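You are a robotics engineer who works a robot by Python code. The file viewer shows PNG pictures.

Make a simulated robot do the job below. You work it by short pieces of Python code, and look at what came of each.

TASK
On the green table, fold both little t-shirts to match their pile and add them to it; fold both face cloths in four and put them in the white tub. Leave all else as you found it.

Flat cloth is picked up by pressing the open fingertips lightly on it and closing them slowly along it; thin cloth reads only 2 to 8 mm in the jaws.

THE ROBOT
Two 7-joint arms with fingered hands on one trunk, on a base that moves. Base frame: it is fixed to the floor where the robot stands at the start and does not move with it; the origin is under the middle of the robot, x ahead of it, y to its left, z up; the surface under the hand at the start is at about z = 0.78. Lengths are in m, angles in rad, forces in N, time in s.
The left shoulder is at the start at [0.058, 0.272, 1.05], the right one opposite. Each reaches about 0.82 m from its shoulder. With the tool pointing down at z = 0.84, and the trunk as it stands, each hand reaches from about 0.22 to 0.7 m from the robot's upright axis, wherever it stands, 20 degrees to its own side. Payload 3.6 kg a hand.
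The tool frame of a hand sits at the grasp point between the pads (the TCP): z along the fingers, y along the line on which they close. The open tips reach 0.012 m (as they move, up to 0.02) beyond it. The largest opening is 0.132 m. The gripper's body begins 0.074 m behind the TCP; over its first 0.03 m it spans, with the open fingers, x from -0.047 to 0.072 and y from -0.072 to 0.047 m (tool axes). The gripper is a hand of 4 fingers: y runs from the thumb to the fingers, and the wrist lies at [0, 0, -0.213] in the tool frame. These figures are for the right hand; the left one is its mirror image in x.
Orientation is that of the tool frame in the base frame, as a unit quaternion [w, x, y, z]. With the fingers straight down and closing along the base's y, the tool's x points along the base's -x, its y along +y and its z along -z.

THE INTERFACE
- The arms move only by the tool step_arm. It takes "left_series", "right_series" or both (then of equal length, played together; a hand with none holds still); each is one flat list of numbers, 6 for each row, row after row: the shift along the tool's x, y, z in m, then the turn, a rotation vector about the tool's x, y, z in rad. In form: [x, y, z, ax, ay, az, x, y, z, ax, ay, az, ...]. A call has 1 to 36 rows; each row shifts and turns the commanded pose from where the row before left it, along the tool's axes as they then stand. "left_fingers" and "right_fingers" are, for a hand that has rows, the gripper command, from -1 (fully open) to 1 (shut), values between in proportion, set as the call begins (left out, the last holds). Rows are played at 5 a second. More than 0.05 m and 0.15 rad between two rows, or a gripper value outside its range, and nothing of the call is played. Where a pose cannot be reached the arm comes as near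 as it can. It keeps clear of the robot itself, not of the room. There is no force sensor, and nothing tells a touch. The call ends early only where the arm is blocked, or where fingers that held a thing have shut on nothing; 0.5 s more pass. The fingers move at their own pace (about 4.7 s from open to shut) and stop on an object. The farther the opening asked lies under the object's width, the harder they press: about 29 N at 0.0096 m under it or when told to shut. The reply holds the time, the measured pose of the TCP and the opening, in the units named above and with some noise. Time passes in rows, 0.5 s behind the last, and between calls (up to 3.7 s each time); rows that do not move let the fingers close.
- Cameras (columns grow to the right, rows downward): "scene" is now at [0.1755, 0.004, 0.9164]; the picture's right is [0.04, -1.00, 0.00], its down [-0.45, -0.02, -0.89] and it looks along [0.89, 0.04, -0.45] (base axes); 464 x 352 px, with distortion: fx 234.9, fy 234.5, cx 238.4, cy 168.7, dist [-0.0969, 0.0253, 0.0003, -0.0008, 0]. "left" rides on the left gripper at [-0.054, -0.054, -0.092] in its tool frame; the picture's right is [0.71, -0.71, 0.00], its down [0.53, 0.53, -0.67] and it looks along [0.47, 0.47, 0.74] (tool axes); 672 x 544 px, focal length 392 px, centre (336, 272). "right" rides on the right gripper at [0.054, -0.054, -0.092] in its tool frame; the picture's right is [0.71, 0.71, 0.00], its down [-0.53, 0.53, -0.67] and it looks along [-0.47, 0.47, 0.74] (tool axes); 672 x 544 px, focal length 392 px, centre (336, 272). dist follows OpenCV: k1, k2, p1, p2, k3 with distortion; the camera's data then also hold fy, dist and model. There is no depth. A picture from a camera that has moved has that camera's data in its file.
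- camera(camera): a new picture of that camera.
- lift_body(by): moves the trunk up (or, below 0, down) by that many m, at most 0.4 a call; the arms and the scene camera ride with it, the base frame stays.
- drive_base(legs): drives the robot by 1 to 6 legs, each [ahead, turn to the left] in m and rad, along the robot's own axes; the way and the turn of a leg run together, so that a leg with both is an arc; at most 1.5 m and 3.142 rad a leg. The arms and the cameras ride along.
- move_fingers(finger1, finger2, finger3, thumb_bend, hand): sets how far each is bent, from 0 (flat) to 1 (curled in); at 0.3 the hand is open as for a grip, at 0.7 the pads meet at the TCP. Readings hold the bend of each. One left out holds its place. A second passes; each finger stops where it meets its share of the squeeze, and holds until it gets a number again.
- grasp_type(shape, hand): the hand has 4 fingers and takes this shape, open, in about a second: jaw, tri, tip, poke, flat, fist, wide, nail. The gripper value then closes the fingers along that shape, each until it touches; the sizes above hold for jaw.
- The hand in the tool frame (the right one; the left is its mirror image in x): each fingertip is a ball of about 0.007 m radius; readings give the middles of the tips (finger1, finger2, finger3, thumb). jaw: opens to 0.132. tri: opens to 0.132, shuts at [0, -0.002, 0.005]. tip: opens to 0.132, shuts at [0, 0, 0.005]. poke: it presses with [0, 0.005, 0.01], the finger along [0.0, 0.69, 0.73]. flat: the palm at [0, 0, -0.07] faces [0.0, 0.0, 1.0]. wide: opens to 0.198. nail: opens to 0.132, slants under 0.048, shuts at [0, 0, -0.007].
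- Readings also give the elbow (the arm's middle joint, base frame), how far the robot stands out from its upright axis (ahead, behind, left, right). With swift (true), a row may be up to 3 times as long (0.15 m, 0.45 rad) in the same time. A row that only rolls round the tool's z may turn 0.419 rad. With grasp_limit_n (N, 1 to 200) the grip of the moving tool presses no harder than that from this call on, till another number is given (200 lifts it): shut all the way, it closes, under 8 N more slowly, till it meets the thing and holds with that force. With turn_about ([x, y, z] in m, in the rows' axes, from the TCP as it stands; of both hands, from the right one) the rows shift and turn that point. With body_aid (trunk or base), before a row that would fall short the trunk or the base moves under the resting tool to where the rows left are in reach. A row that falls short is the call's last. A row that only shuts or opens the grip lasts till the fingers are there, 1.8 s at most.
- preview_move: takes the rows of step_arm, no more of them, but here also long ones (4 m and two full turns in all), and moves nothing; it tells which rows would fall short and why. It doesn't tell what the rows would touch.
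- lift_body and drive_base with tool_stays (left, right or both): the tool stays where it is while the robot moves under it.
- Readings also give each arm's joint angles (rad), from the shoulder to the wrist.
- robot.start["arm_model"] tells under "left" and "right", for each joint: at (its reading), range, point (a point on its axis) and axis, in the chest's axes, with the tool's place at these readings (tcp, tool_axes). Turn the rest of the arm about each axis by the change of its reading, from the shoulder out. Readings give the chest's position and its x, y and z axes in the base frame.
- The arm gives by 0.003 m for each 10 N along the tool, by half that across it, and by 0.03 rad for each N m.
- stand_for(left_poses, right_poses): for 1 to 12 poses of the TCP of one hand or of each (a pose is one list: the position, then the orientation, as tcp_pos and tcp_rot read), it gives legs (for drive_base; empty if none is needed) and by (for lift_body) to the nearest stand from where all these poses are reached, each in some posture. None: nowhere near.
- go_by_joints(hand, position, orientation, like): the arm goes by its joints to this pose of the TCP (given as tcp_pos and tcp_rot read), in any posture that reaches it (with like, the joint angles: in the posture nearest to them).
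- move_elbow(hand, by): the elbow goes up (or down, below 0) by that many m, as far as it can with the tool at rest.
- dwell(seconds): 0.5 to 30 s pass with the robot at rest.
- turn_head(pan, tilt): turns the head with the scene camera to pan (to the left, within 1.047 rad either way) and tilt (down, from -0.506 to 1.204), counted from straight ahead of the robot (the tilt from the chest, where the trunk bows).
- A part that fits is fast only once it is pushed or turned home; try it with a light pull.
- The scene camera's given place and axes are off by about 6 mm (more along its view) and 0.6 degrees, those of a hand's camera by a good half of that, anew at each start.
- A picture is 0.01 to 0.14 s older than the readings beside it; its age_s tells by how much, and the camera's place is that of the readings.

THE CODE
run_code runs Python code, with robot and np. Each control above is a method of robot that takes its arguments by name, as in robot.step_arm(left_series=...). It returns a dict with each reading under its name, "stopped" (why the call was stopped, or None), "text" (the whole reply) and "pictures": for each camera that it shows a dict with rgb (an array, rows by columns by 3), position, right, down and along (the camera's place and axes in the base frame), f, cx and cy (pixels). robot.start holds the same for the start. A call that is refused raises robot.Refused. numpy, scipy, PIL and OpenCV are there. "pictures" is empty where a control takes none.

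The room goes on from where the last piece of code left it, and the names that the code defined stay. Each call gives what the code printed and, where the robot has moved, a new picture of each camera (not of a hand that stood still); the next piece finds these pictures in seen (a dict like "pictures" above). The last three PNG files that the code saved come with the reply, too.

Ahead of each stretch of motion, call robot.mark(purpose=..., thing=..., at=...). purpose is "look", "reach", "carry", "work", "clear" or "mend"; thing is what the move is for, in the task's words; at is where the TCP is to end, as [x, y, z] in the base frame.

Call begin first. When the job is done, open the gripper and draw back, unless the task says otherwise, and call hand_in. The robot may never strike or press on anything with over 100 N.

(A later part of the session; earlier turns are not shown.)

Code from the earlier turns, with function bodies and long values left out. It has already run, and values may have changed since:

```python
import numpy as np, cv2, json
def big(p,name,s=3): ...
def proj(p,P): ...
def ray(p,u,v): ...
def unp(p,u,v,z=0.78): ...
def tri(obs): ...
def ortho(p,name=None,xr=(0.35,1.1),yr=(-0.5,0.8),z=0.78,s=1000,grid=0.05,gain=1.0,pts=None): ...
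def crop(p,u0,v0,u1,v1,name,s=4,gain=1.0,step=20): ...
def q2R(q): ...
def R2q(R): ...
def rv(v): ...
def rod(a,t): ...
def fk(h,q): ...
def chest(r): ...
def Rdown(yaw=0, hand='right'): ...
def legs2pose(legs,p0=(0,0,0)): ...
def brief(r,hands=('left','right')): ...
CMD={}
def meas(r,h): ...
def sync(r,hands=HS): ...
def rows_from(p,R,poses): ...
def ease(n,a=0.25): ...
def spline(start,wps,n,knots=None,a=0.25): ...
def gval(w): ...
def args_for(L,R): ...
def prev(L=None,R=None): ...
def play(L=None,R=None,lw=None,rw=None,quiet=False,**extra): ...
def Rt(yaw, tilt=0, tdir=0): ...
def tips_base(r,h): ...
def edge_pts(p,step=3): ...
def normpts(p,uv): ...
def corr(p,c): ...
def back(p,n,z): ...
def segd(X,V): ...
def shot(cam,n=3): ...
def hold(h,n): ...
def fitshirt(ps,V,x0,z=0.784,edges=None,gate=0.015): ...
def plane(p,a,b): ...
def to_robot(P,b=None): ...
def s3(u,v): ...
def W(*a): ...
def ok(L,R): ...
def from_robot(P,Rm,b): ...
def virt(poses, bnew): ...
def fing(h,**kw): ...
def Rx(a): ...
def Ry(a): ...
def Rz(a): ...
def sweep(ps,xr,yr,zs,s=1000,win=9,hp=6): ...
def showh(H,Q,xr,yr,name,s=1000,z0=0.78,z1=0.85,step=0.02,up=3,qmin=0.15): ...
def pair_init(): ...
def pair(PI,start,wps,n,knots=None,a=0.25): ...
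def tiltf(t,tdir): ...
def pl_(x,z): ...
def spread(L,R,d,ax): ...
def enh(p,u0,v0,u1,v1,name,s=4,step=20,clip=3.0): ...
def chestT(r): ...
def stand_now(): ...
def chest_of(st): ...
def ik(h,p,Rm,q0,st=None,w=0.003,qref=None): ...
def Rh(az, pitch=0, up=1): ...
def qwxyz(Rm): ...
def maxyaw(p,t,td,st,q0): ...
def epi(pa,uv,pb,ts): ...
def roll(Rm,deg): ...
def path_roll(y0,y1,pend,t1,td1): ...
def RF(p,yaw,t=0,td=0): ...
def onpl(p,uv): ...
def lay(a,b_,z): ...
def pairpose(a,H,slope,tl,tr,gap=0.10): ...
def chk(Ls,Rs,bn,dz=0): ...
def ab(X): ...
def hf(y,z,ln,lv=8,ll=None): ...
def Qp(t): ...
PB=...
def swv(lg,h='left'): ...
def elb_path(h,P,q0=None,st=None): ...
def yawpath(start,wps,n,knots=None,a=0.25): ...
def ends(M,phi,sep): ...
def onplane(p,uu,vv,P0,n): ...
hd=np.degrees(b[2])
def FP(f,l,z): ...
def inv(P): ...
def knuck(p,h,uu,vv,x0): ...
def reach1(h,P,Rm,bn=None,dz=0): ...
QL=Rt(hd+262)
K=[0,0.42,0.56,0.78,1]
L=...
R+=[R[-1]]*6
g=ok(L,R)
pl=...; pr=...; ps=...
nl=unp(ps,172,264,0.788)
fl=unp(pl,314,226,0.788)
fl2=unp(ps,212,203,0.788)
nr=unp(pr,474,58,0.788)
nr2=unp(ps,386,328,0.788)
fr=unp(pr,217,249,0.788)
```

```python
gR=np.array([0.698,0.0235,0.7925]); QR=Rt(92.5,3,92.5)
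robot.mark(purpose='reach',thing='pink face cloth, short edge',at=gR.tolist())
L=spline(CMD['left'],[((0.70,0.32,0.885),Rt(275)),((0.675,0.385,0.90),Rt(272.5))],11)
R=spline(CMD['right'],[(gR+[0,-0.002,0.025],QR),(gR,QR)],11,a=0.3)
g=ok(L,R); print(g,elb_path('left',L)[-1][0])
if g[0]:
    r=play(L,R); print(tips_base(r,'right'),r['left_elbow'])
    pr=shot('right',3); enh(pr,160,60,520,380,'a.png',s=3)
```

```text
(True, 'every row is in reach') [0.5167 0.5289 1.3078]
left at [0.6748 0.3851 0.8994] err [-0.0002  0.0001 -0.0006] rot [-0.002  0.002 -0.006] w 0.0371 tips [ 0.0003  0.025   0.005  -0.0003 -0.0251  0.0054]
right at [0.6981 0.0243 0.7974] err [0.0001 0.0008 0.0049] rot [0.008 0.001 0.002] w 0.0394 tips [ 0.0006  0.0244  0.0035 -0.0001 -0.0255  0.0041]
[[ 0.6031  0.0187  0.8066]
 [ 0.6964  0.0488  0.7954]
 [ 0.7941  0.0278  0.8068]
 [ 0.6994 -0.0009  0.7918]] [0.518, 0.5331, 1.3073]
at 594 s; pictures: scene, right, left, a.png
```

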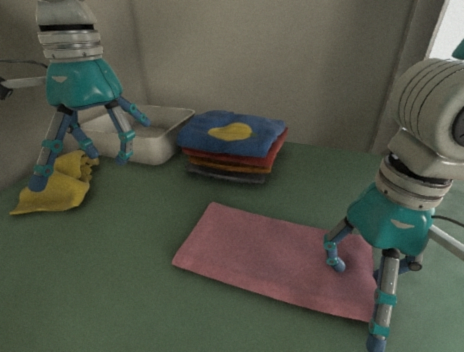

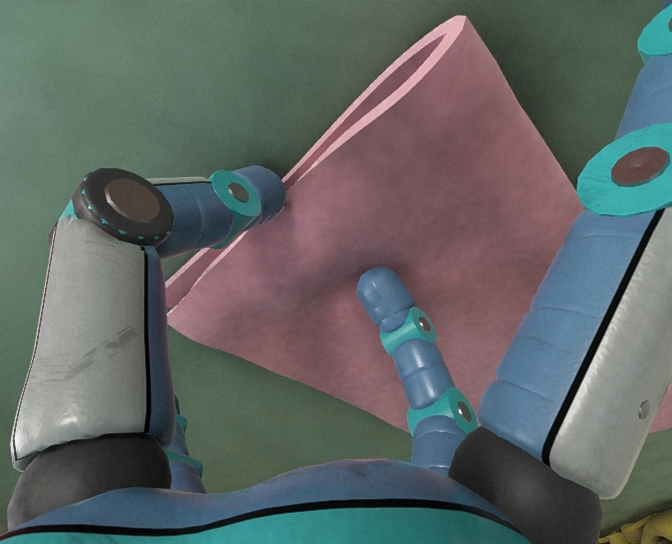

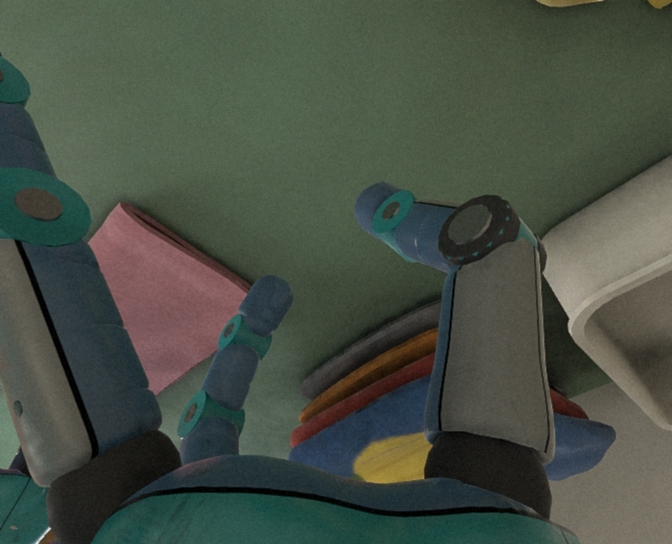

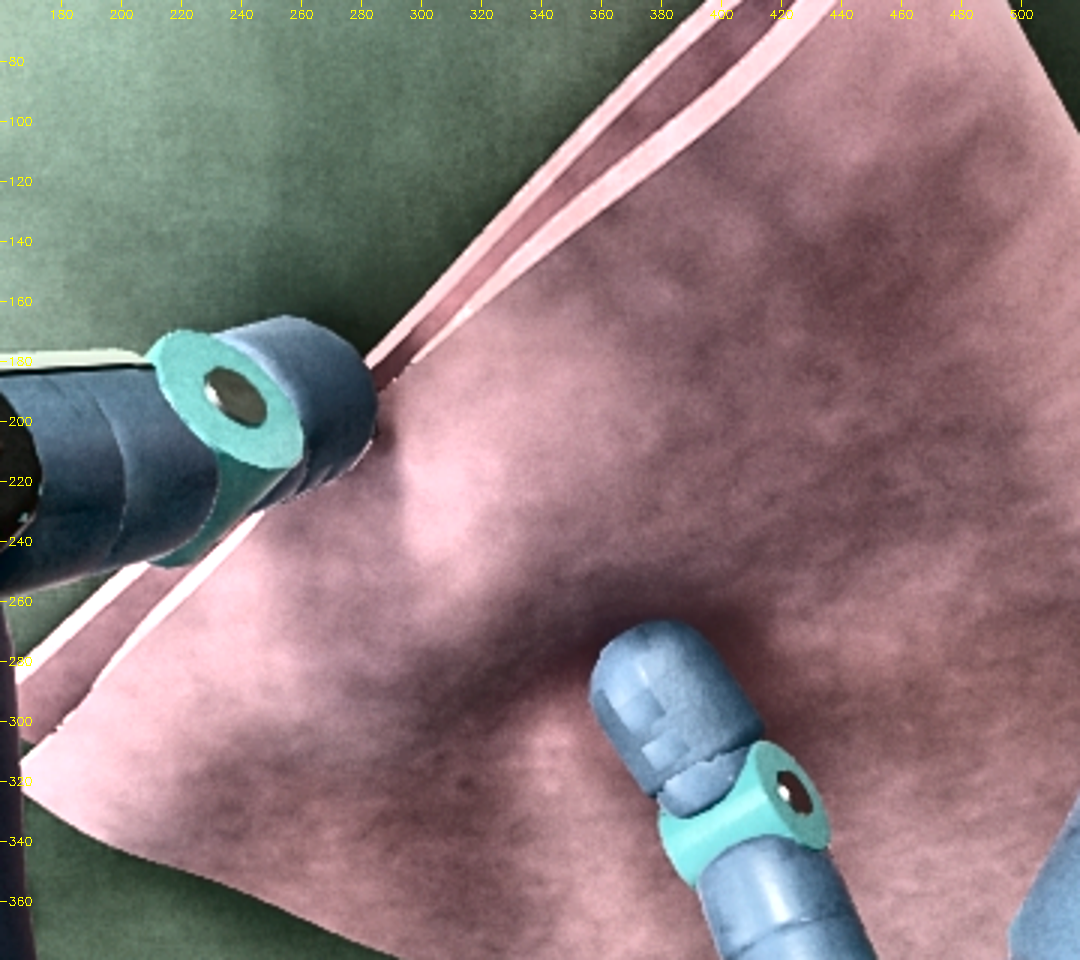

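```python
r=fing('right',finger1=0.0,finger2=0.75,finger3=0.0,thumb_bend=0.76)
pr=shot('right',3); enh(pr,160,60,520,380,'a.png',s=3)
robot.mark(purpose='work',thing='pink face cloth, second fold',at=[0.689,0.225,0.82])
r=play(None,spline(CMD['right'],[((0.698,0.035,0.838),Rt(92.5))],6))
pr=shot('right',3); enh(pr,120,20,520,380,'b.png',s=3); ps=shot('scene',3); big(ps,'c.png',2); print(r['right_bend'])
```

```text
right w 0.084 bend [0.02, 0.63, 0.01, 0.68] tips [[0.0979, 0.0, -0.0103], [0.0004, 0.0179, 0.006], [-0.0982, -0.0002, -0.0115], [-0.0005, -0.0044, 0.0027]] at [0.6979, 0.0266, 0.7987] None
right at [0.6985 0.0345 0.8378] err [ 0.0005 -0.0005 -0.0002] rot [ 0.002  0.01  -0.004] w 0.084 tips [ 0.0009  0.0163  0.0073  0.0001 -0.0033  0.0033]
[0.02, 0.64, 0.01, 0.72]
at 597 s; pictures: scene, right, a.png, b.png, c.png
```

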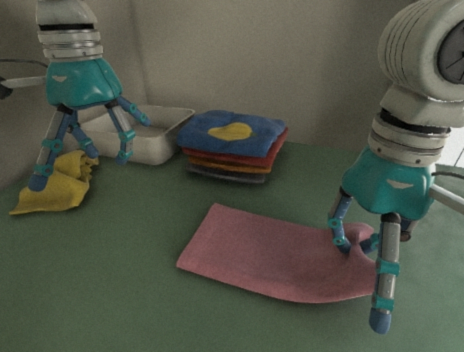

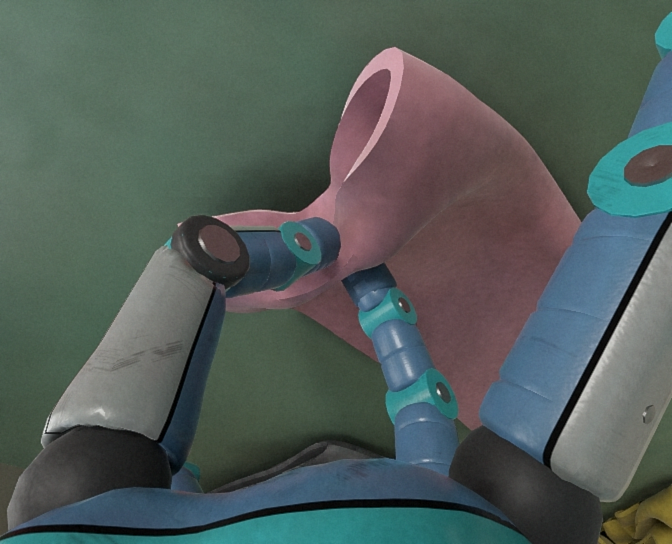

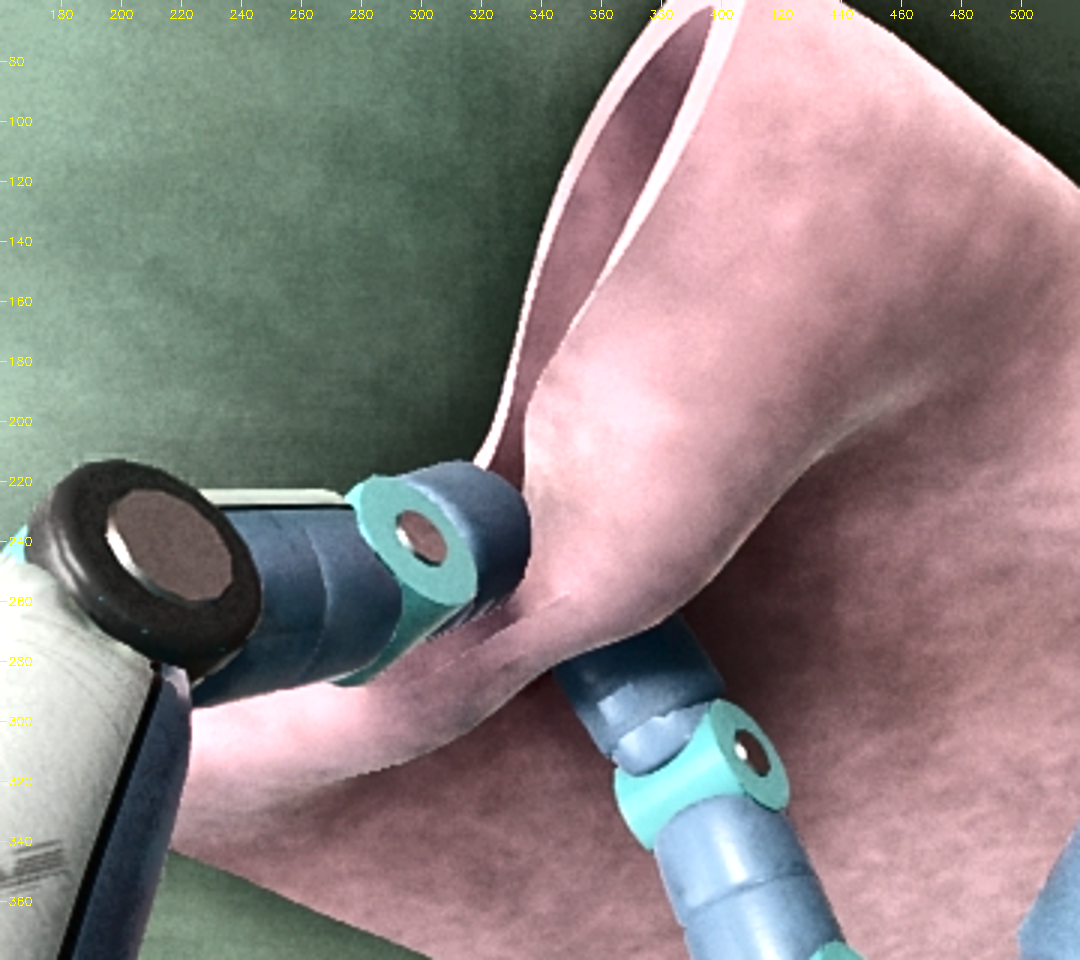

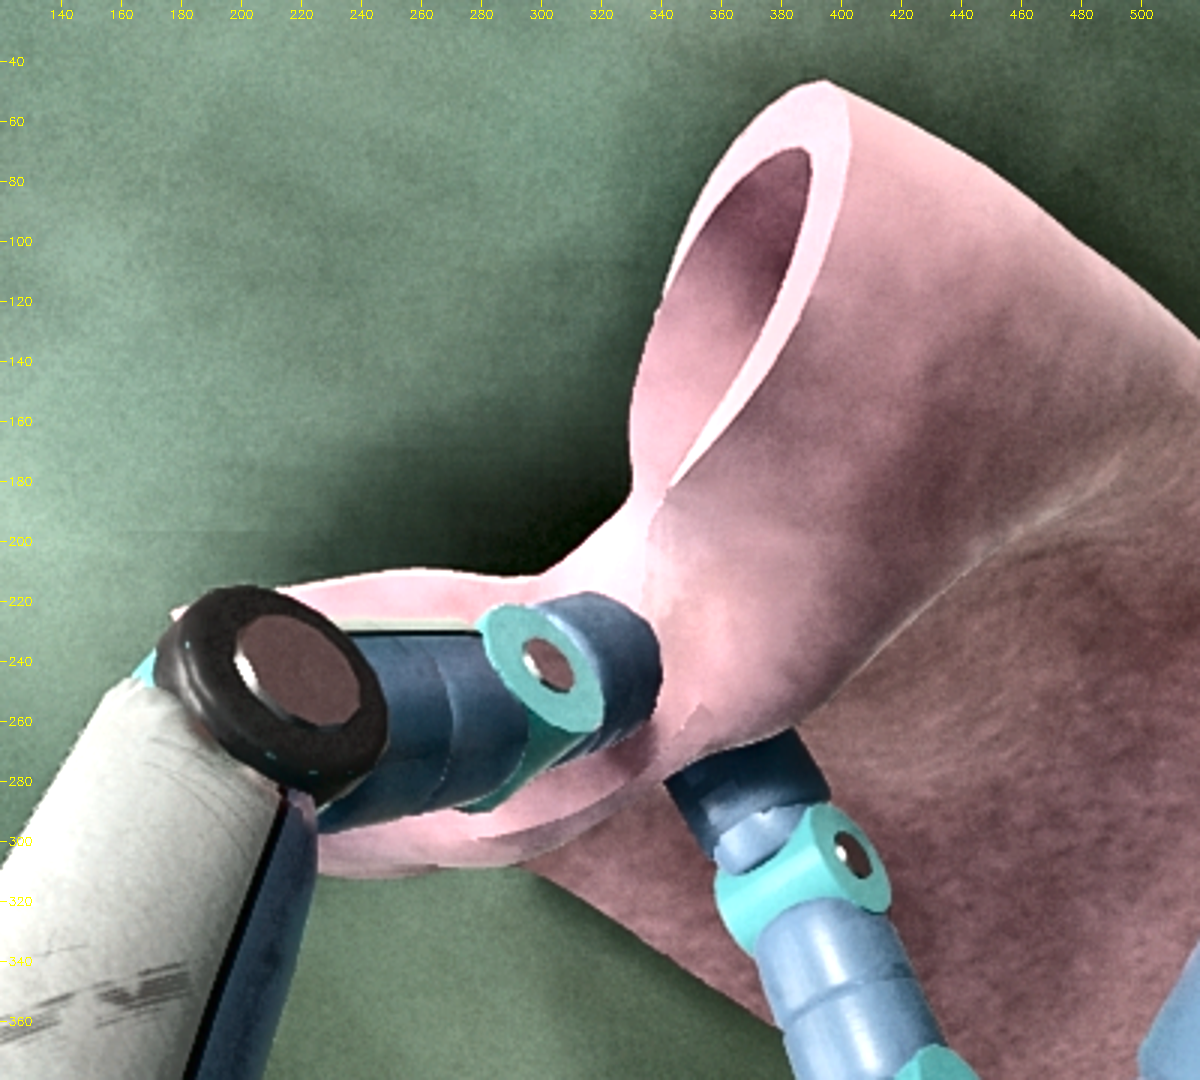

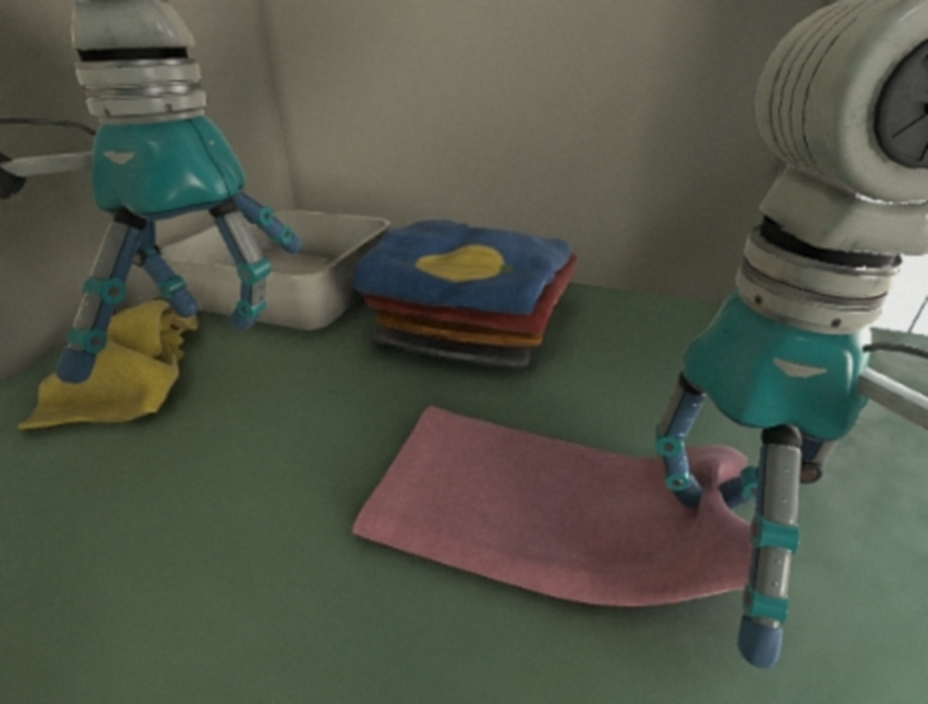

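```python
R=spline(CMD['right'],[((0.697,0.062,0.872),Rt(92,-2,92)),((0.695,0.115,0.888),Rt(92,-8,92)),((0.692,0.168,0.866),Rt(91.5,-16,92)),((0.690,0.202,0.829),Rt(91,-22,92))],20,a=0.2)
g=ok(None,R); print(g)
if g[0]:
    r=play(None,R); brief(r,('right',))
    ps=shot('scene',4); pl=shot('left',3); pr=shot('right',3); enh(ps,150,150,350,310,'a.png',s=5,clip=2); enh(pl,60,150,300,400,'b.png',s=4)
```

```text
(False, "right hand would fall short: row 18, 19 (row 18: the arm would meet the robot's body; short by 0.008 m and 0.017 rad; the last pose is in reach with the trunk moved by -0.15 m; with body_aid the robot looks for a place from which ")
at 597 s; pictures: scene
```

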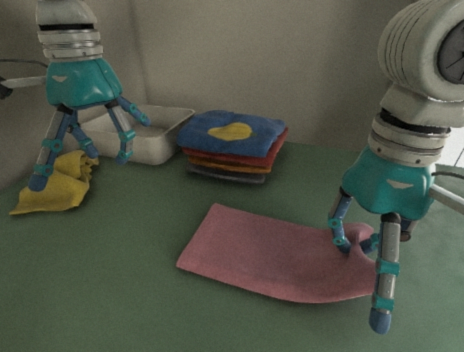

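```python
for t in (14,10,6,0):
    R=spline(CMD['right'],[((0.697,0.062,0.872),Rt(92,-1,92)),((0.695,0.115,0.888),Rt(92,-t*0.4,92)),((0.692,0.168,0.866),Rt(91.5,-t*0.8,92)),((0.690,0.202,0.829),Rt(91,-t,92))],20,a=0.2)
    g=ok(None,R+spline(R[-1],[((0.69,0.225,0.83),Rt(91,-t,92))],2)); print(t,g[0])
    if g[0]: break
if g[0]:
    r=play(None,R); brief(r,('right',))
    ps=shot('scene',4); pl=shot('left',3); pr=shot('right',3); enh(ps,150,150,350,310,'a.png',s=5,clip=2); enh(pl,60,150,300,400,'b.png',s=4)
```

```text
14 False
10 True
right at [0.6907 0.2012 0.8288] err [ 0.0007 -0.0008 -0.0002] rot [ 0.002  0.002 -0.006] w 0.084 tips [ 0.0001  0.0149  0.0066  0.0002 -0.0032  0.0034]
t 601.4 stopped None base [0.3124, 0.0666, 0.2] chest [0.317, 0.0671, 1.1605] out [0.53, 0.26, 0.49, 0.36]
  right [0.6907, 0.2012, 0.8288] [0.001, -0.006, 0.996, -0.086] w 0.084 bend [0.01, 0.64, 0.01, 0.72] q [1.724, 0.005, -1.838, 1.159, 1.866, -1.222, 0.014] elb [0.668, -0.017, 1.1769]
at 601 s; pictures: scene, right, a.png, b.png
```

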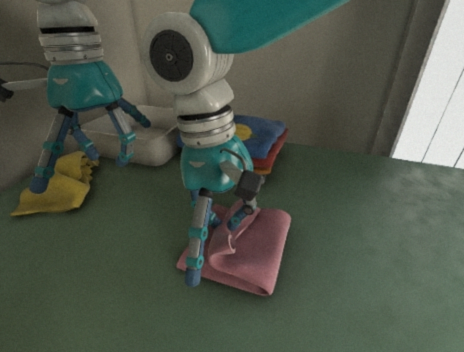

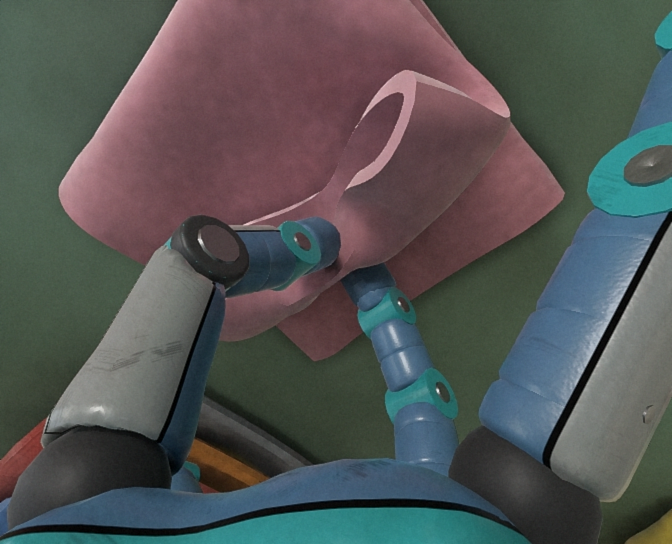

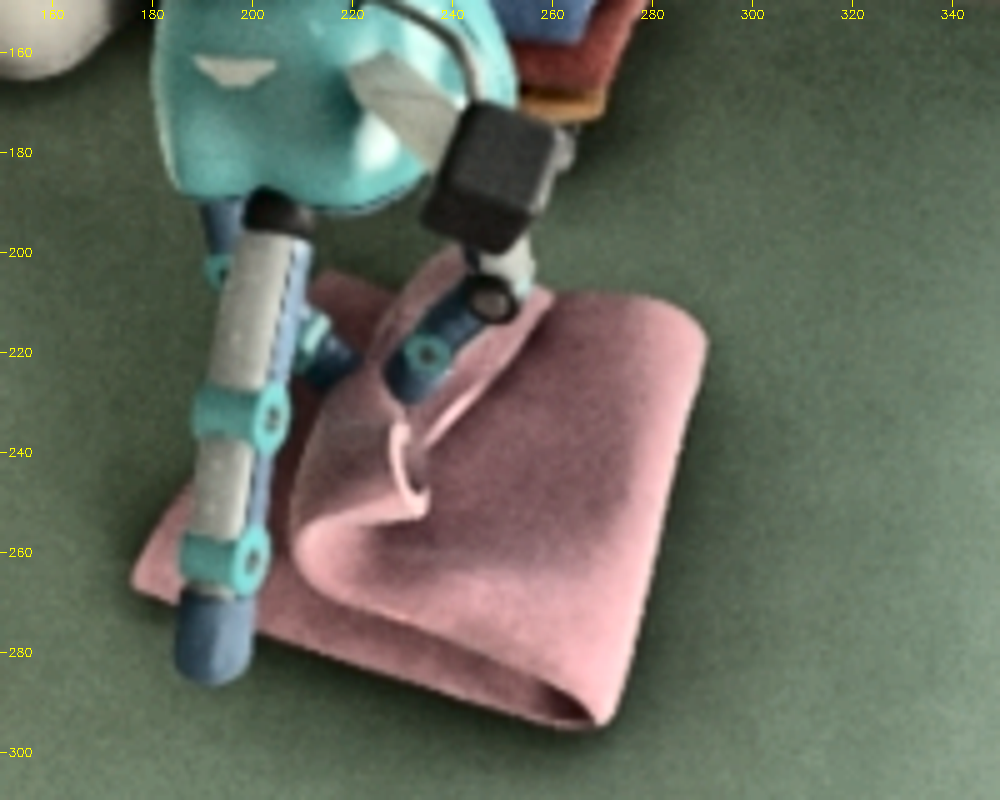

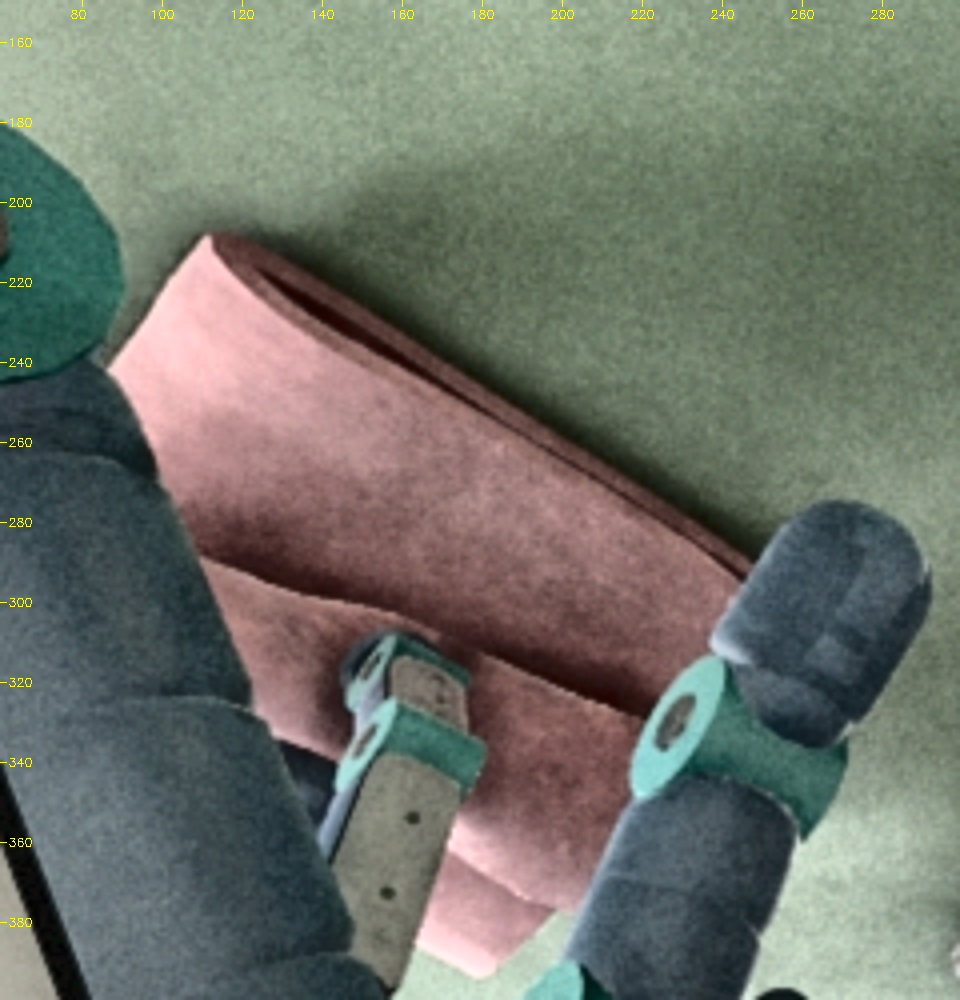

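```python
print('bottom near L',unp(ps,176,266,0.787),unp(pr,565,195,0.787),'far L',unp(pr,316,360,0.787))
print('fold near',unp(ps,270,295,0.787),unp(ps,272,290,0.793),'fold far',unp(ps,291,220,0.795),unp(pr,59,195,0.795))
c1=tri([(ps,234,251),(pr,409,71)]); c2=tri([(ps,208,259),(pr,510,116)]); print('near corner',c1,'curl',c2)
ortho(pr,'a.png',xr=(0.58,0.8),yr=(0.08,0.3),z=0.793,s=3600,gain=1.5,grid=0.02)
```

```text
bottom near L [0.6248 0.2507 0.787 ] [0.6273 0.2521 0.787 ] far L [0.76   0.2572 0.787 ]
fold near [0.6293 0.1249 0.787 ] [0.6327 0.1239 0.793 ] fold far [0.7561 0.1224 0.795 ] [0.7691 0.1244 0.795 ]
near corner (array([0.6409, 0.1765, 0.833 ]), [array([-1. , -0.2]), array([-4.6, -3.8])]) curl (array([0.6294, 0.2042, 0.819 ]), [array([-0.1, -0. ]), array([-0.3, -0.4])])
at 601 s; pictures: a.png
```

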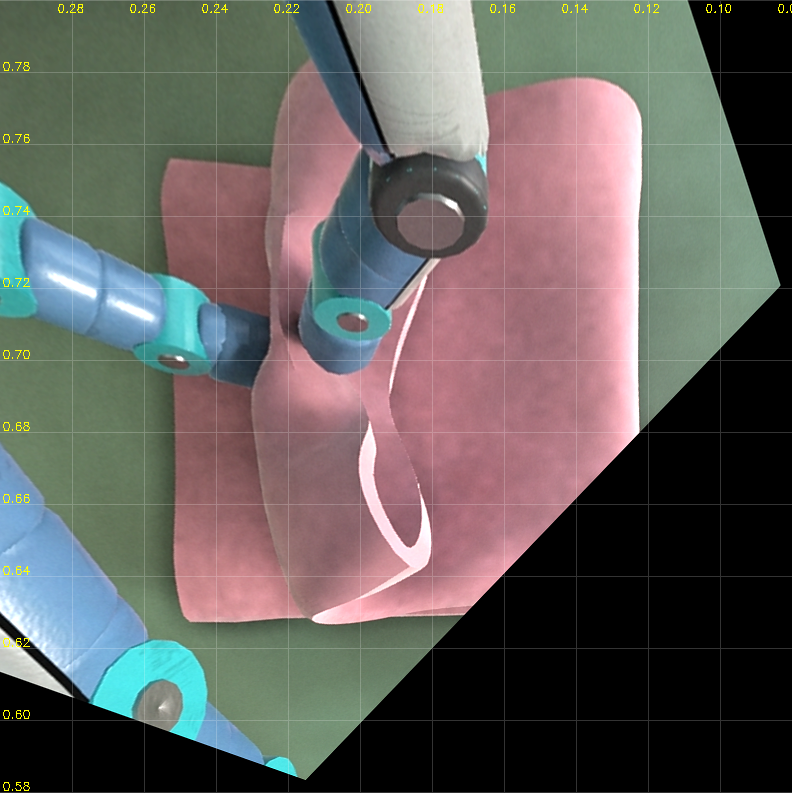

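```python
Q=Rt(91,-10,92)
r=play(None,spline(CMD['right'],[((0.6885,0.212,0.828),Q)],4))
robot.mark(purpose='clear',thing='pink face cloth, second fold',at=[0.69,0.17,0.89])
R=hold('right',5)+spline(CMD['right'],[((0.689,0.205,0.85),Q),((0.69,0.17,0.89),Rt(91,-2,92))],9,a=0.3)
g=ok(None,R); print(g)
if g[0]:
    r=play(None,R,rw=0.06)
    ps=shot('scene',4); pl=shot('left',3); pr=shot('right',3); enh(ps,150,150,350,310,'a.png',s=5,clip=2); ortho(pr,'b.png',xr=(0.58,0.8),yr=(0.08,0.3),z=0.795,s=3600,gain=1.5,grid=0.02)
```

```text
right at [0.6898 0.2116 0.828 ] err [ 0.0013 -0.0004  0.    ] rot [ 0.002  0.002 -0.008] w 0.084 tips [ 0.0001  0.0149  0.0066  0.0002 -0.0032  0.0034]
(True, 'every row is in reach')
right at [0.6913 0.1696 0.8905] err [ 0.0013 -0.0004  0.0005] rot [ 0.001  0.005 -0.002] w 0.0615 tips [ 0.0002  0.0368  0.005   0.0004 -0.0368  0.005 ]
at 606 s; pictures: scene, right, a.png, b.png
```

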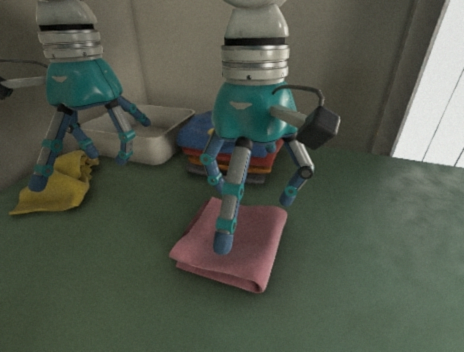

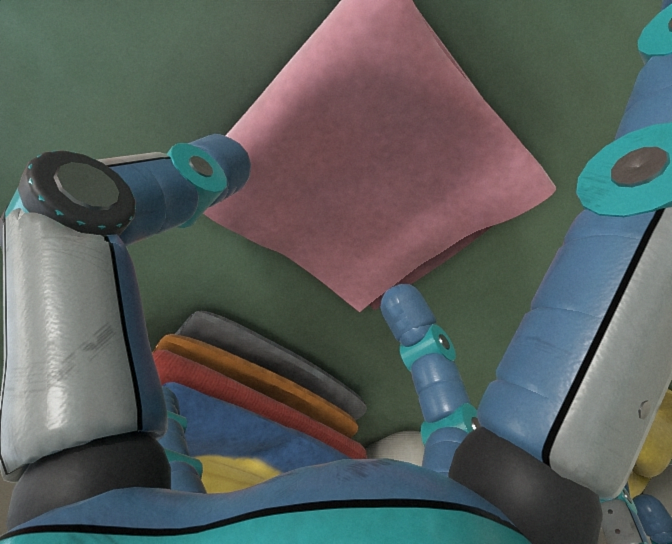

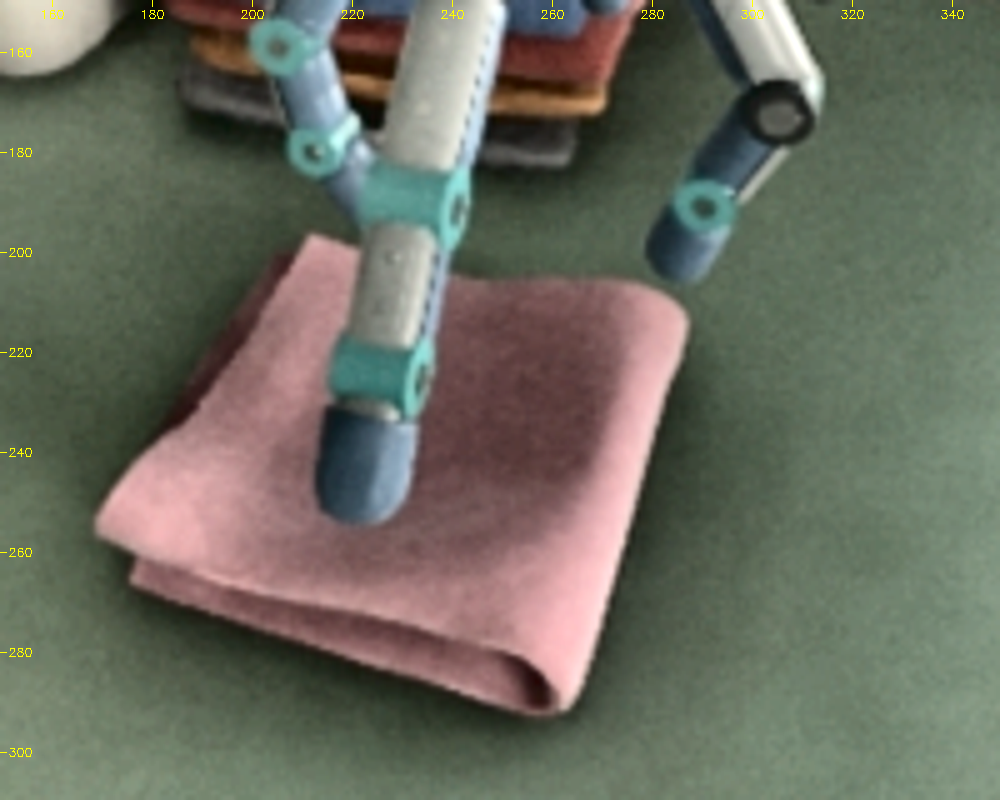

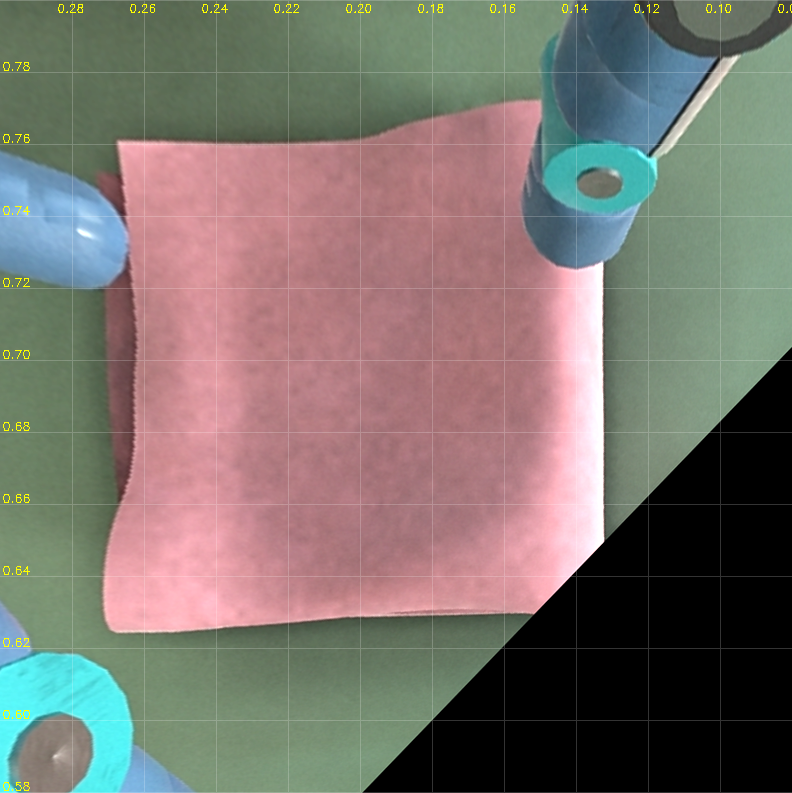

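```python
enh(pl,70,160,290,380,'a.png',s=5); enh(pr,330,140,590,340,'b.png',s=4)
print('top near L',tri([(ps,168.5,255),(pr,555,189)]),'top far L',tri([(ps,211,196.5),(pr,360,312)]))
print('bottom near L',unp(ps,175.5,266,0.787))
```

```text
top near L (array([0.6255, 0.2603, 0.8038]), [array([-0.7, -0.9]), array([-1. , -2.7])]) top far L (array([0.7547, 0.2607, 0.8029]), [array([-0.3, -0.5]), array([-0.3, -1.5])])
bottom near L [0.6232 0.2501 0.787 ]
at 606 s; pictures: a.png, b.png
```

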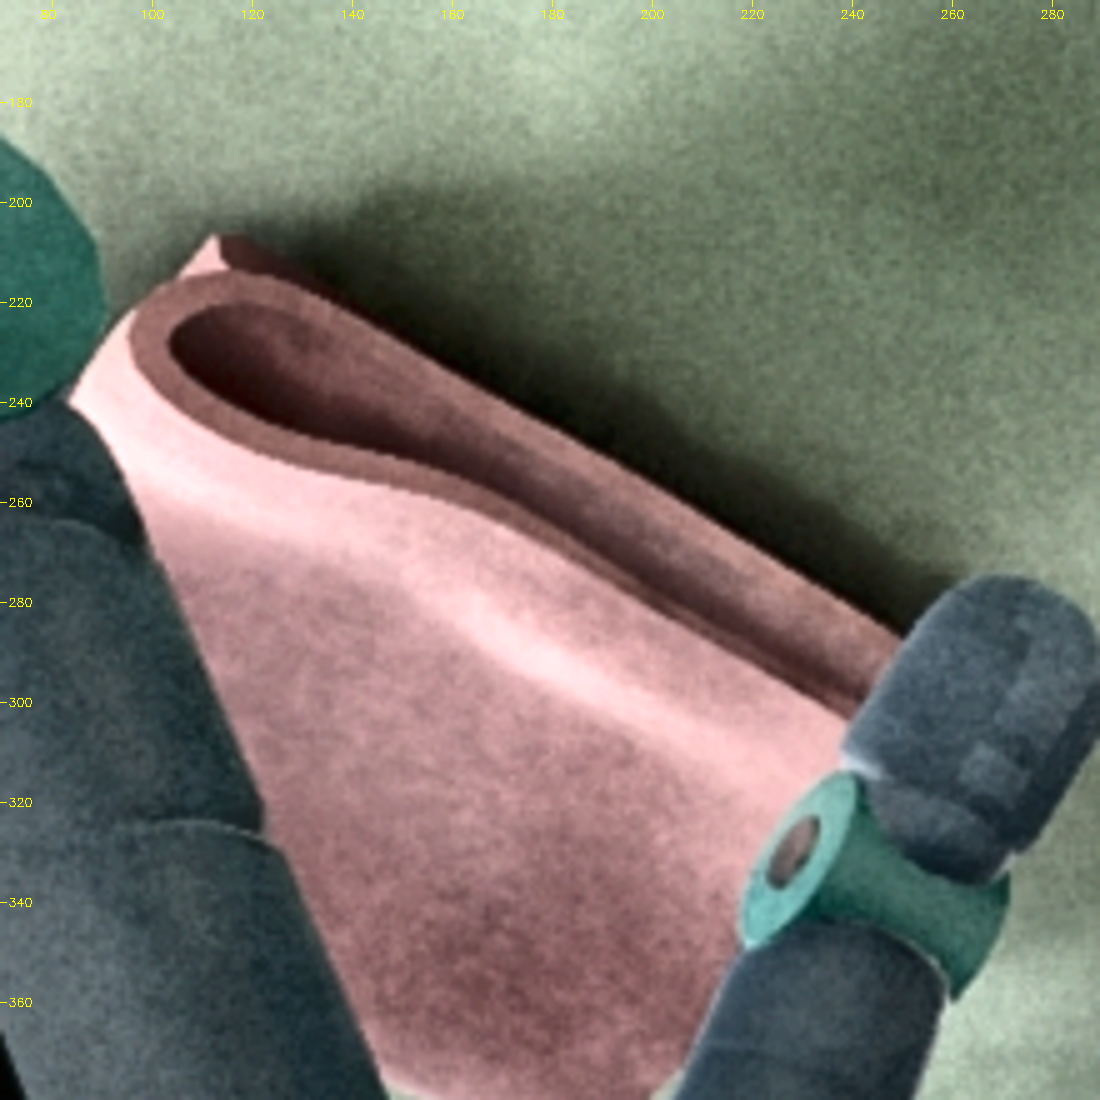

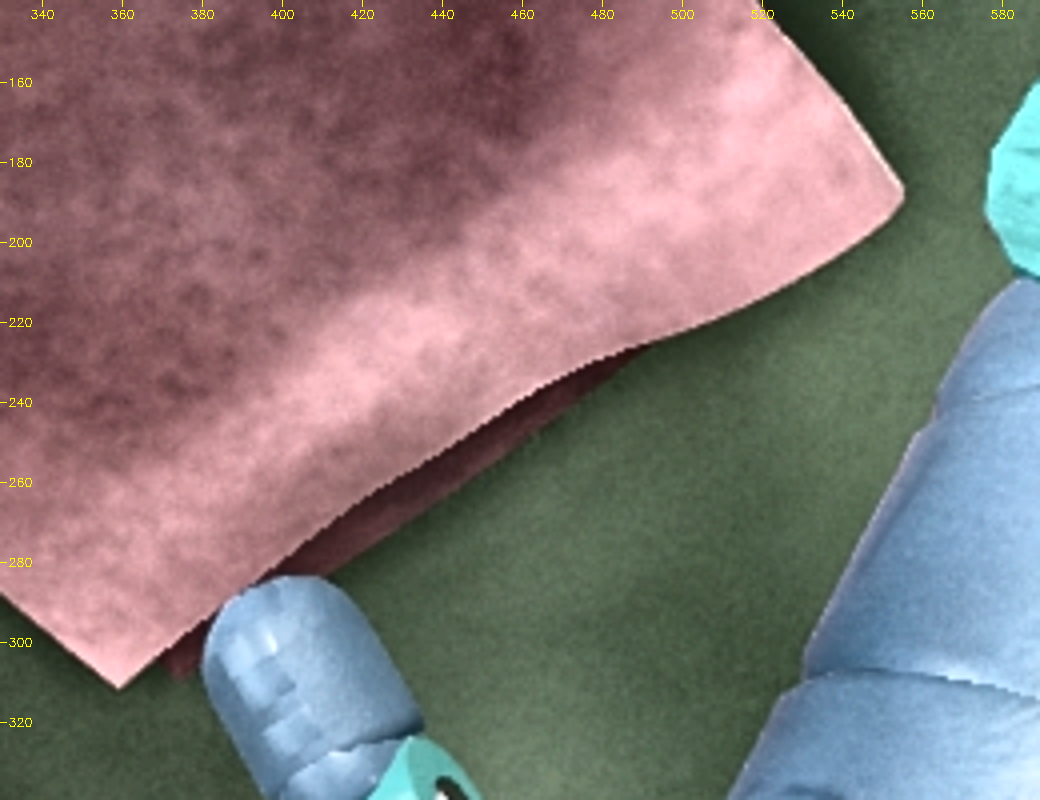

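```python
gL=np.array([0.696,0.149,0.7905]); QL=Rt(271,7,91)
robot.mark(purpose='reach',thing='pink face cloth, folded',at=gL.tolist())
R=spline(CMD['right'],[((0.68,0.06,0.935),Rt(88)),((0.66,-0.09,0.96),Rt(80))],12,a=0.25); R+=[R[-1]]*6
L=[CMD['left']]*3+spline(CMD['left'],[((0.688,0.24,0.885),Rt(271,3,91)),(gL+[0,0.0,0.045],QL)],15,a=0.25)
print(min(np.linalg.norm(a[0]-b_[0]) for a,b_ in zip(L,R)))
g=ok(L,R); print(g)
if g[0]:
    r=play(L,R,rw=0.035); brief(r)
    pl=shot('left',3); ps=shot('scene',3)
    ortho(pl,'b.png',xr=(0.58,0.8),yr=(0.08,0.3),z=0.795,s=3600,gain=1.7,grid=0.02)
```

```text
0.22035560789982203
(True, 'every row is in reach')
left at [0.6957 0.1487 0.835 ] err [-0.0003 -0.0003 -0.0005] rot [ 0.002  0.007 -0.003] w 0.0371 tips [ 0.0003  0.025   0.005  -0.0003 -0.0251  0.0054]
right at [ 0.6606 -0.0905  0.9604] err [ 0.0006 -0.0005  0.0004] rot [0.005 0.006 0.   ] w 0.0354 tips [-0.0004  0.0238  0.0048  0.0003 -0.0246  0.005 ]
t 610.3 stopped None base [0.3124, 0.0666, 0.2] chest [0.3172, 0.067, 1.1598] out [0.5, 0.26, 0.35, 0.56]
  left [0.6957, 0.1487, 0.835] [-0.062, 0.998, 0.007, -0.004] w 0.0371 bend [0.04, 0.59, 0.06, 0.59] q [1.908, 0.173, -2.061, 1.525, -1.196, 0.906, 2.876] elb [0.6069, 0.3162, 1.2428]
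  right [0.6606, -0.0905, 0.9604] [-0.003, 0.087, 0.996, 0.002] w 0.0354 bend [0.05, 0.6, 0.05, 0.6] q [1.834, 1.22, -1.808, 2.403, 1.674, -1.131, 0.262] elb [0.656, -0.3552, 1.2939]
at 610 s; pictures: scene, right, left, b.png
```

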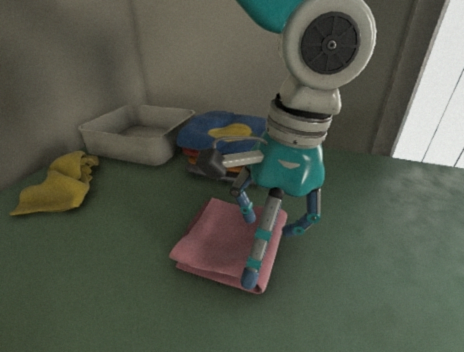

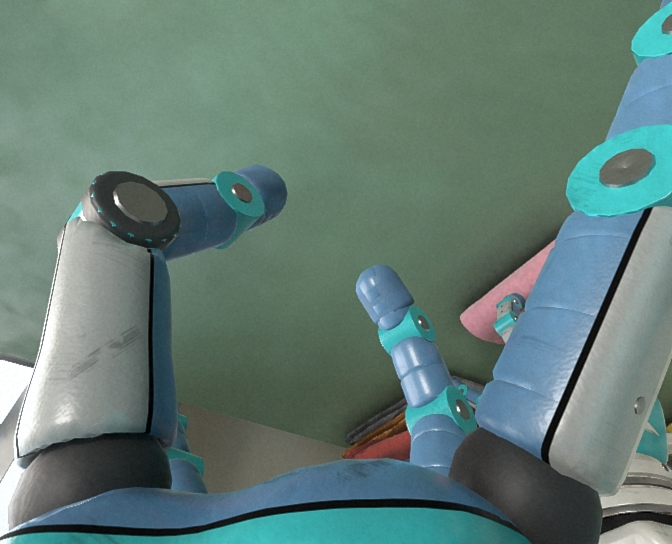

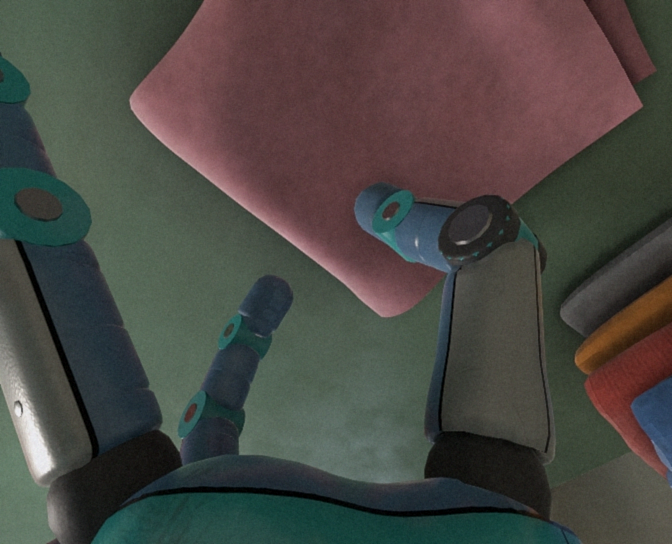

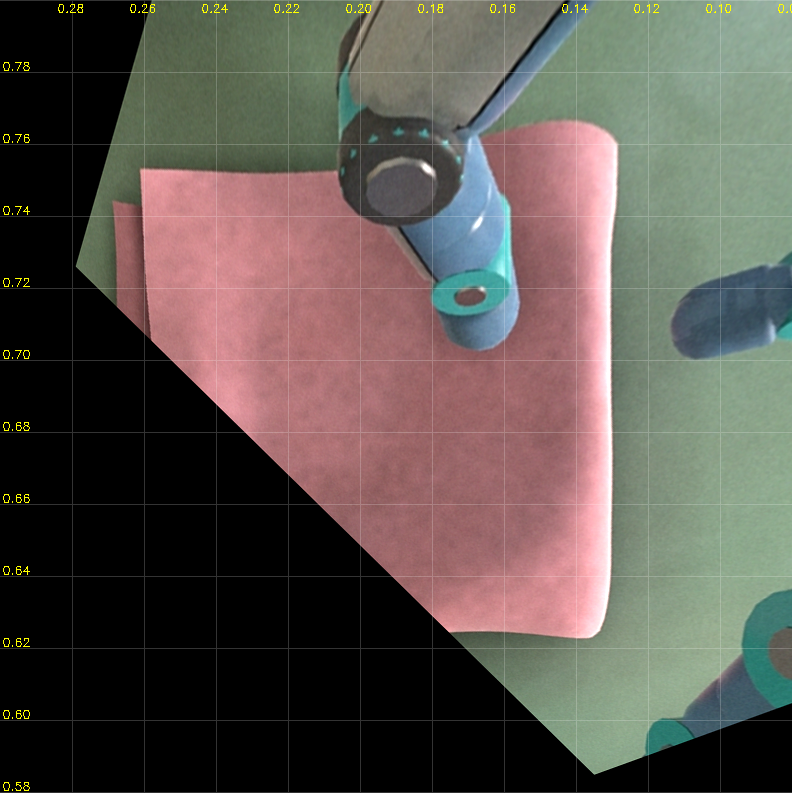

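```python
gL=np.array([0.692,0.148,0.789])
r=play(spline(CMD['left'],[(gL,QL)],6,a=0.35),None); print(tips_base(r,'left'))
pl=shot('left',3); enh(pl,130,60,480,380,'a.png',s=2)
r=fing('left',finger1=0.0,finger2=0.76,finger3=0.0,thumb_bend=0.74)
pl=shot('left',3); enh(pl,130,60,480,380,'b.png',s=3)
```

```text
left at [0.6933 0.1473 0.7945] err [ 0.0013 -0.0007  0.0055] rot [ 0.012 -0.003  0.   ] w 0.0388 tips [ 0.0003  0.025   0.005  -0.0005 -0.0252  0.0039]
[[0.5973 0.1447 0.8041]
 [0.6941 0.1232 0.7862]
 [0.7894 0.1479 0.8045]
 [0.6923 0.1728 0.794 ]]
left w 0.0864 bend [0.0, 0.7, 0.01, 0.68] tips [[-0.0989, -0.0003, -0.0119], [-0.0002, 0.008, 0.0037], [0.0984, 0.0003, -0.0122], [0.0003, -0.0127, 0.0076]] at [0.6936, 0.1499, 0.7973] None
at 613 s; pictures: scene, left, a.png, b.png
```

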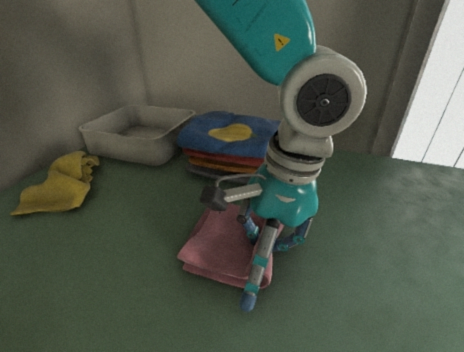

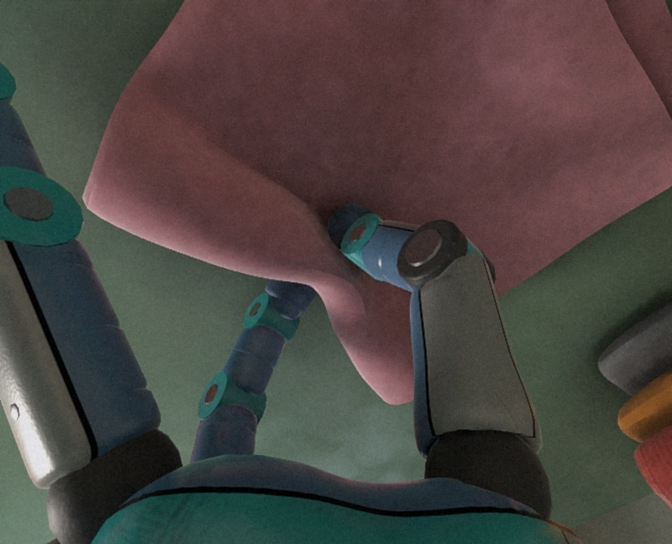

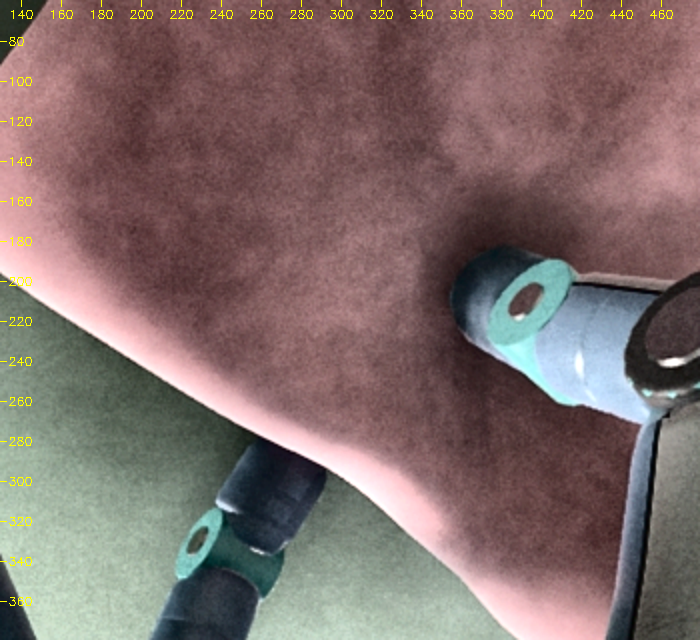

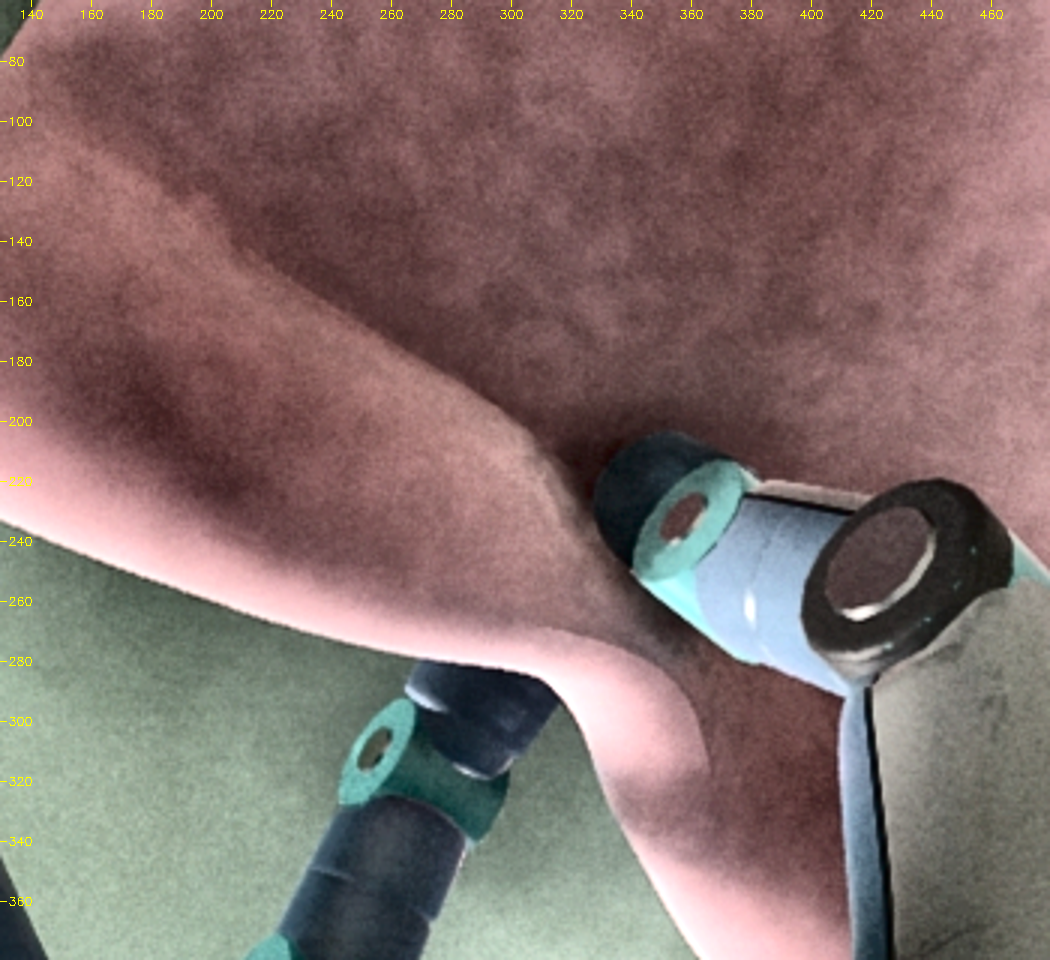

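```python
robot.mark(purpose='carry',thing='pink face cloth, to the white tub',at=[0.92,0.52,0.81])
r=play(spline(CMD['left'],[((0.692,0.165,0.83),Rt(271,5,91)),((0.692,0.185,0.868),Rt(271,5,91))],8),None); print(r['left_bend'])
pl=shot('left',3); ps=shot('scene',4); pr=shot('right',3); enh(ps,150,150,350,310,'a.png',s=5,clip=2)
```

```text
left at [0.6919 0.1849 0.8677] err [-0.0001 -0.0001 -0.0003] rot [0.003 0.003 0.001] w 0.086 tips [-0.0002  0.008   0.0037  0.0002 -0.0123  0.0077]
[0.0, 0.7, 0.01, 0.69]
at 615 s; pictures: scene, left, a.png
```

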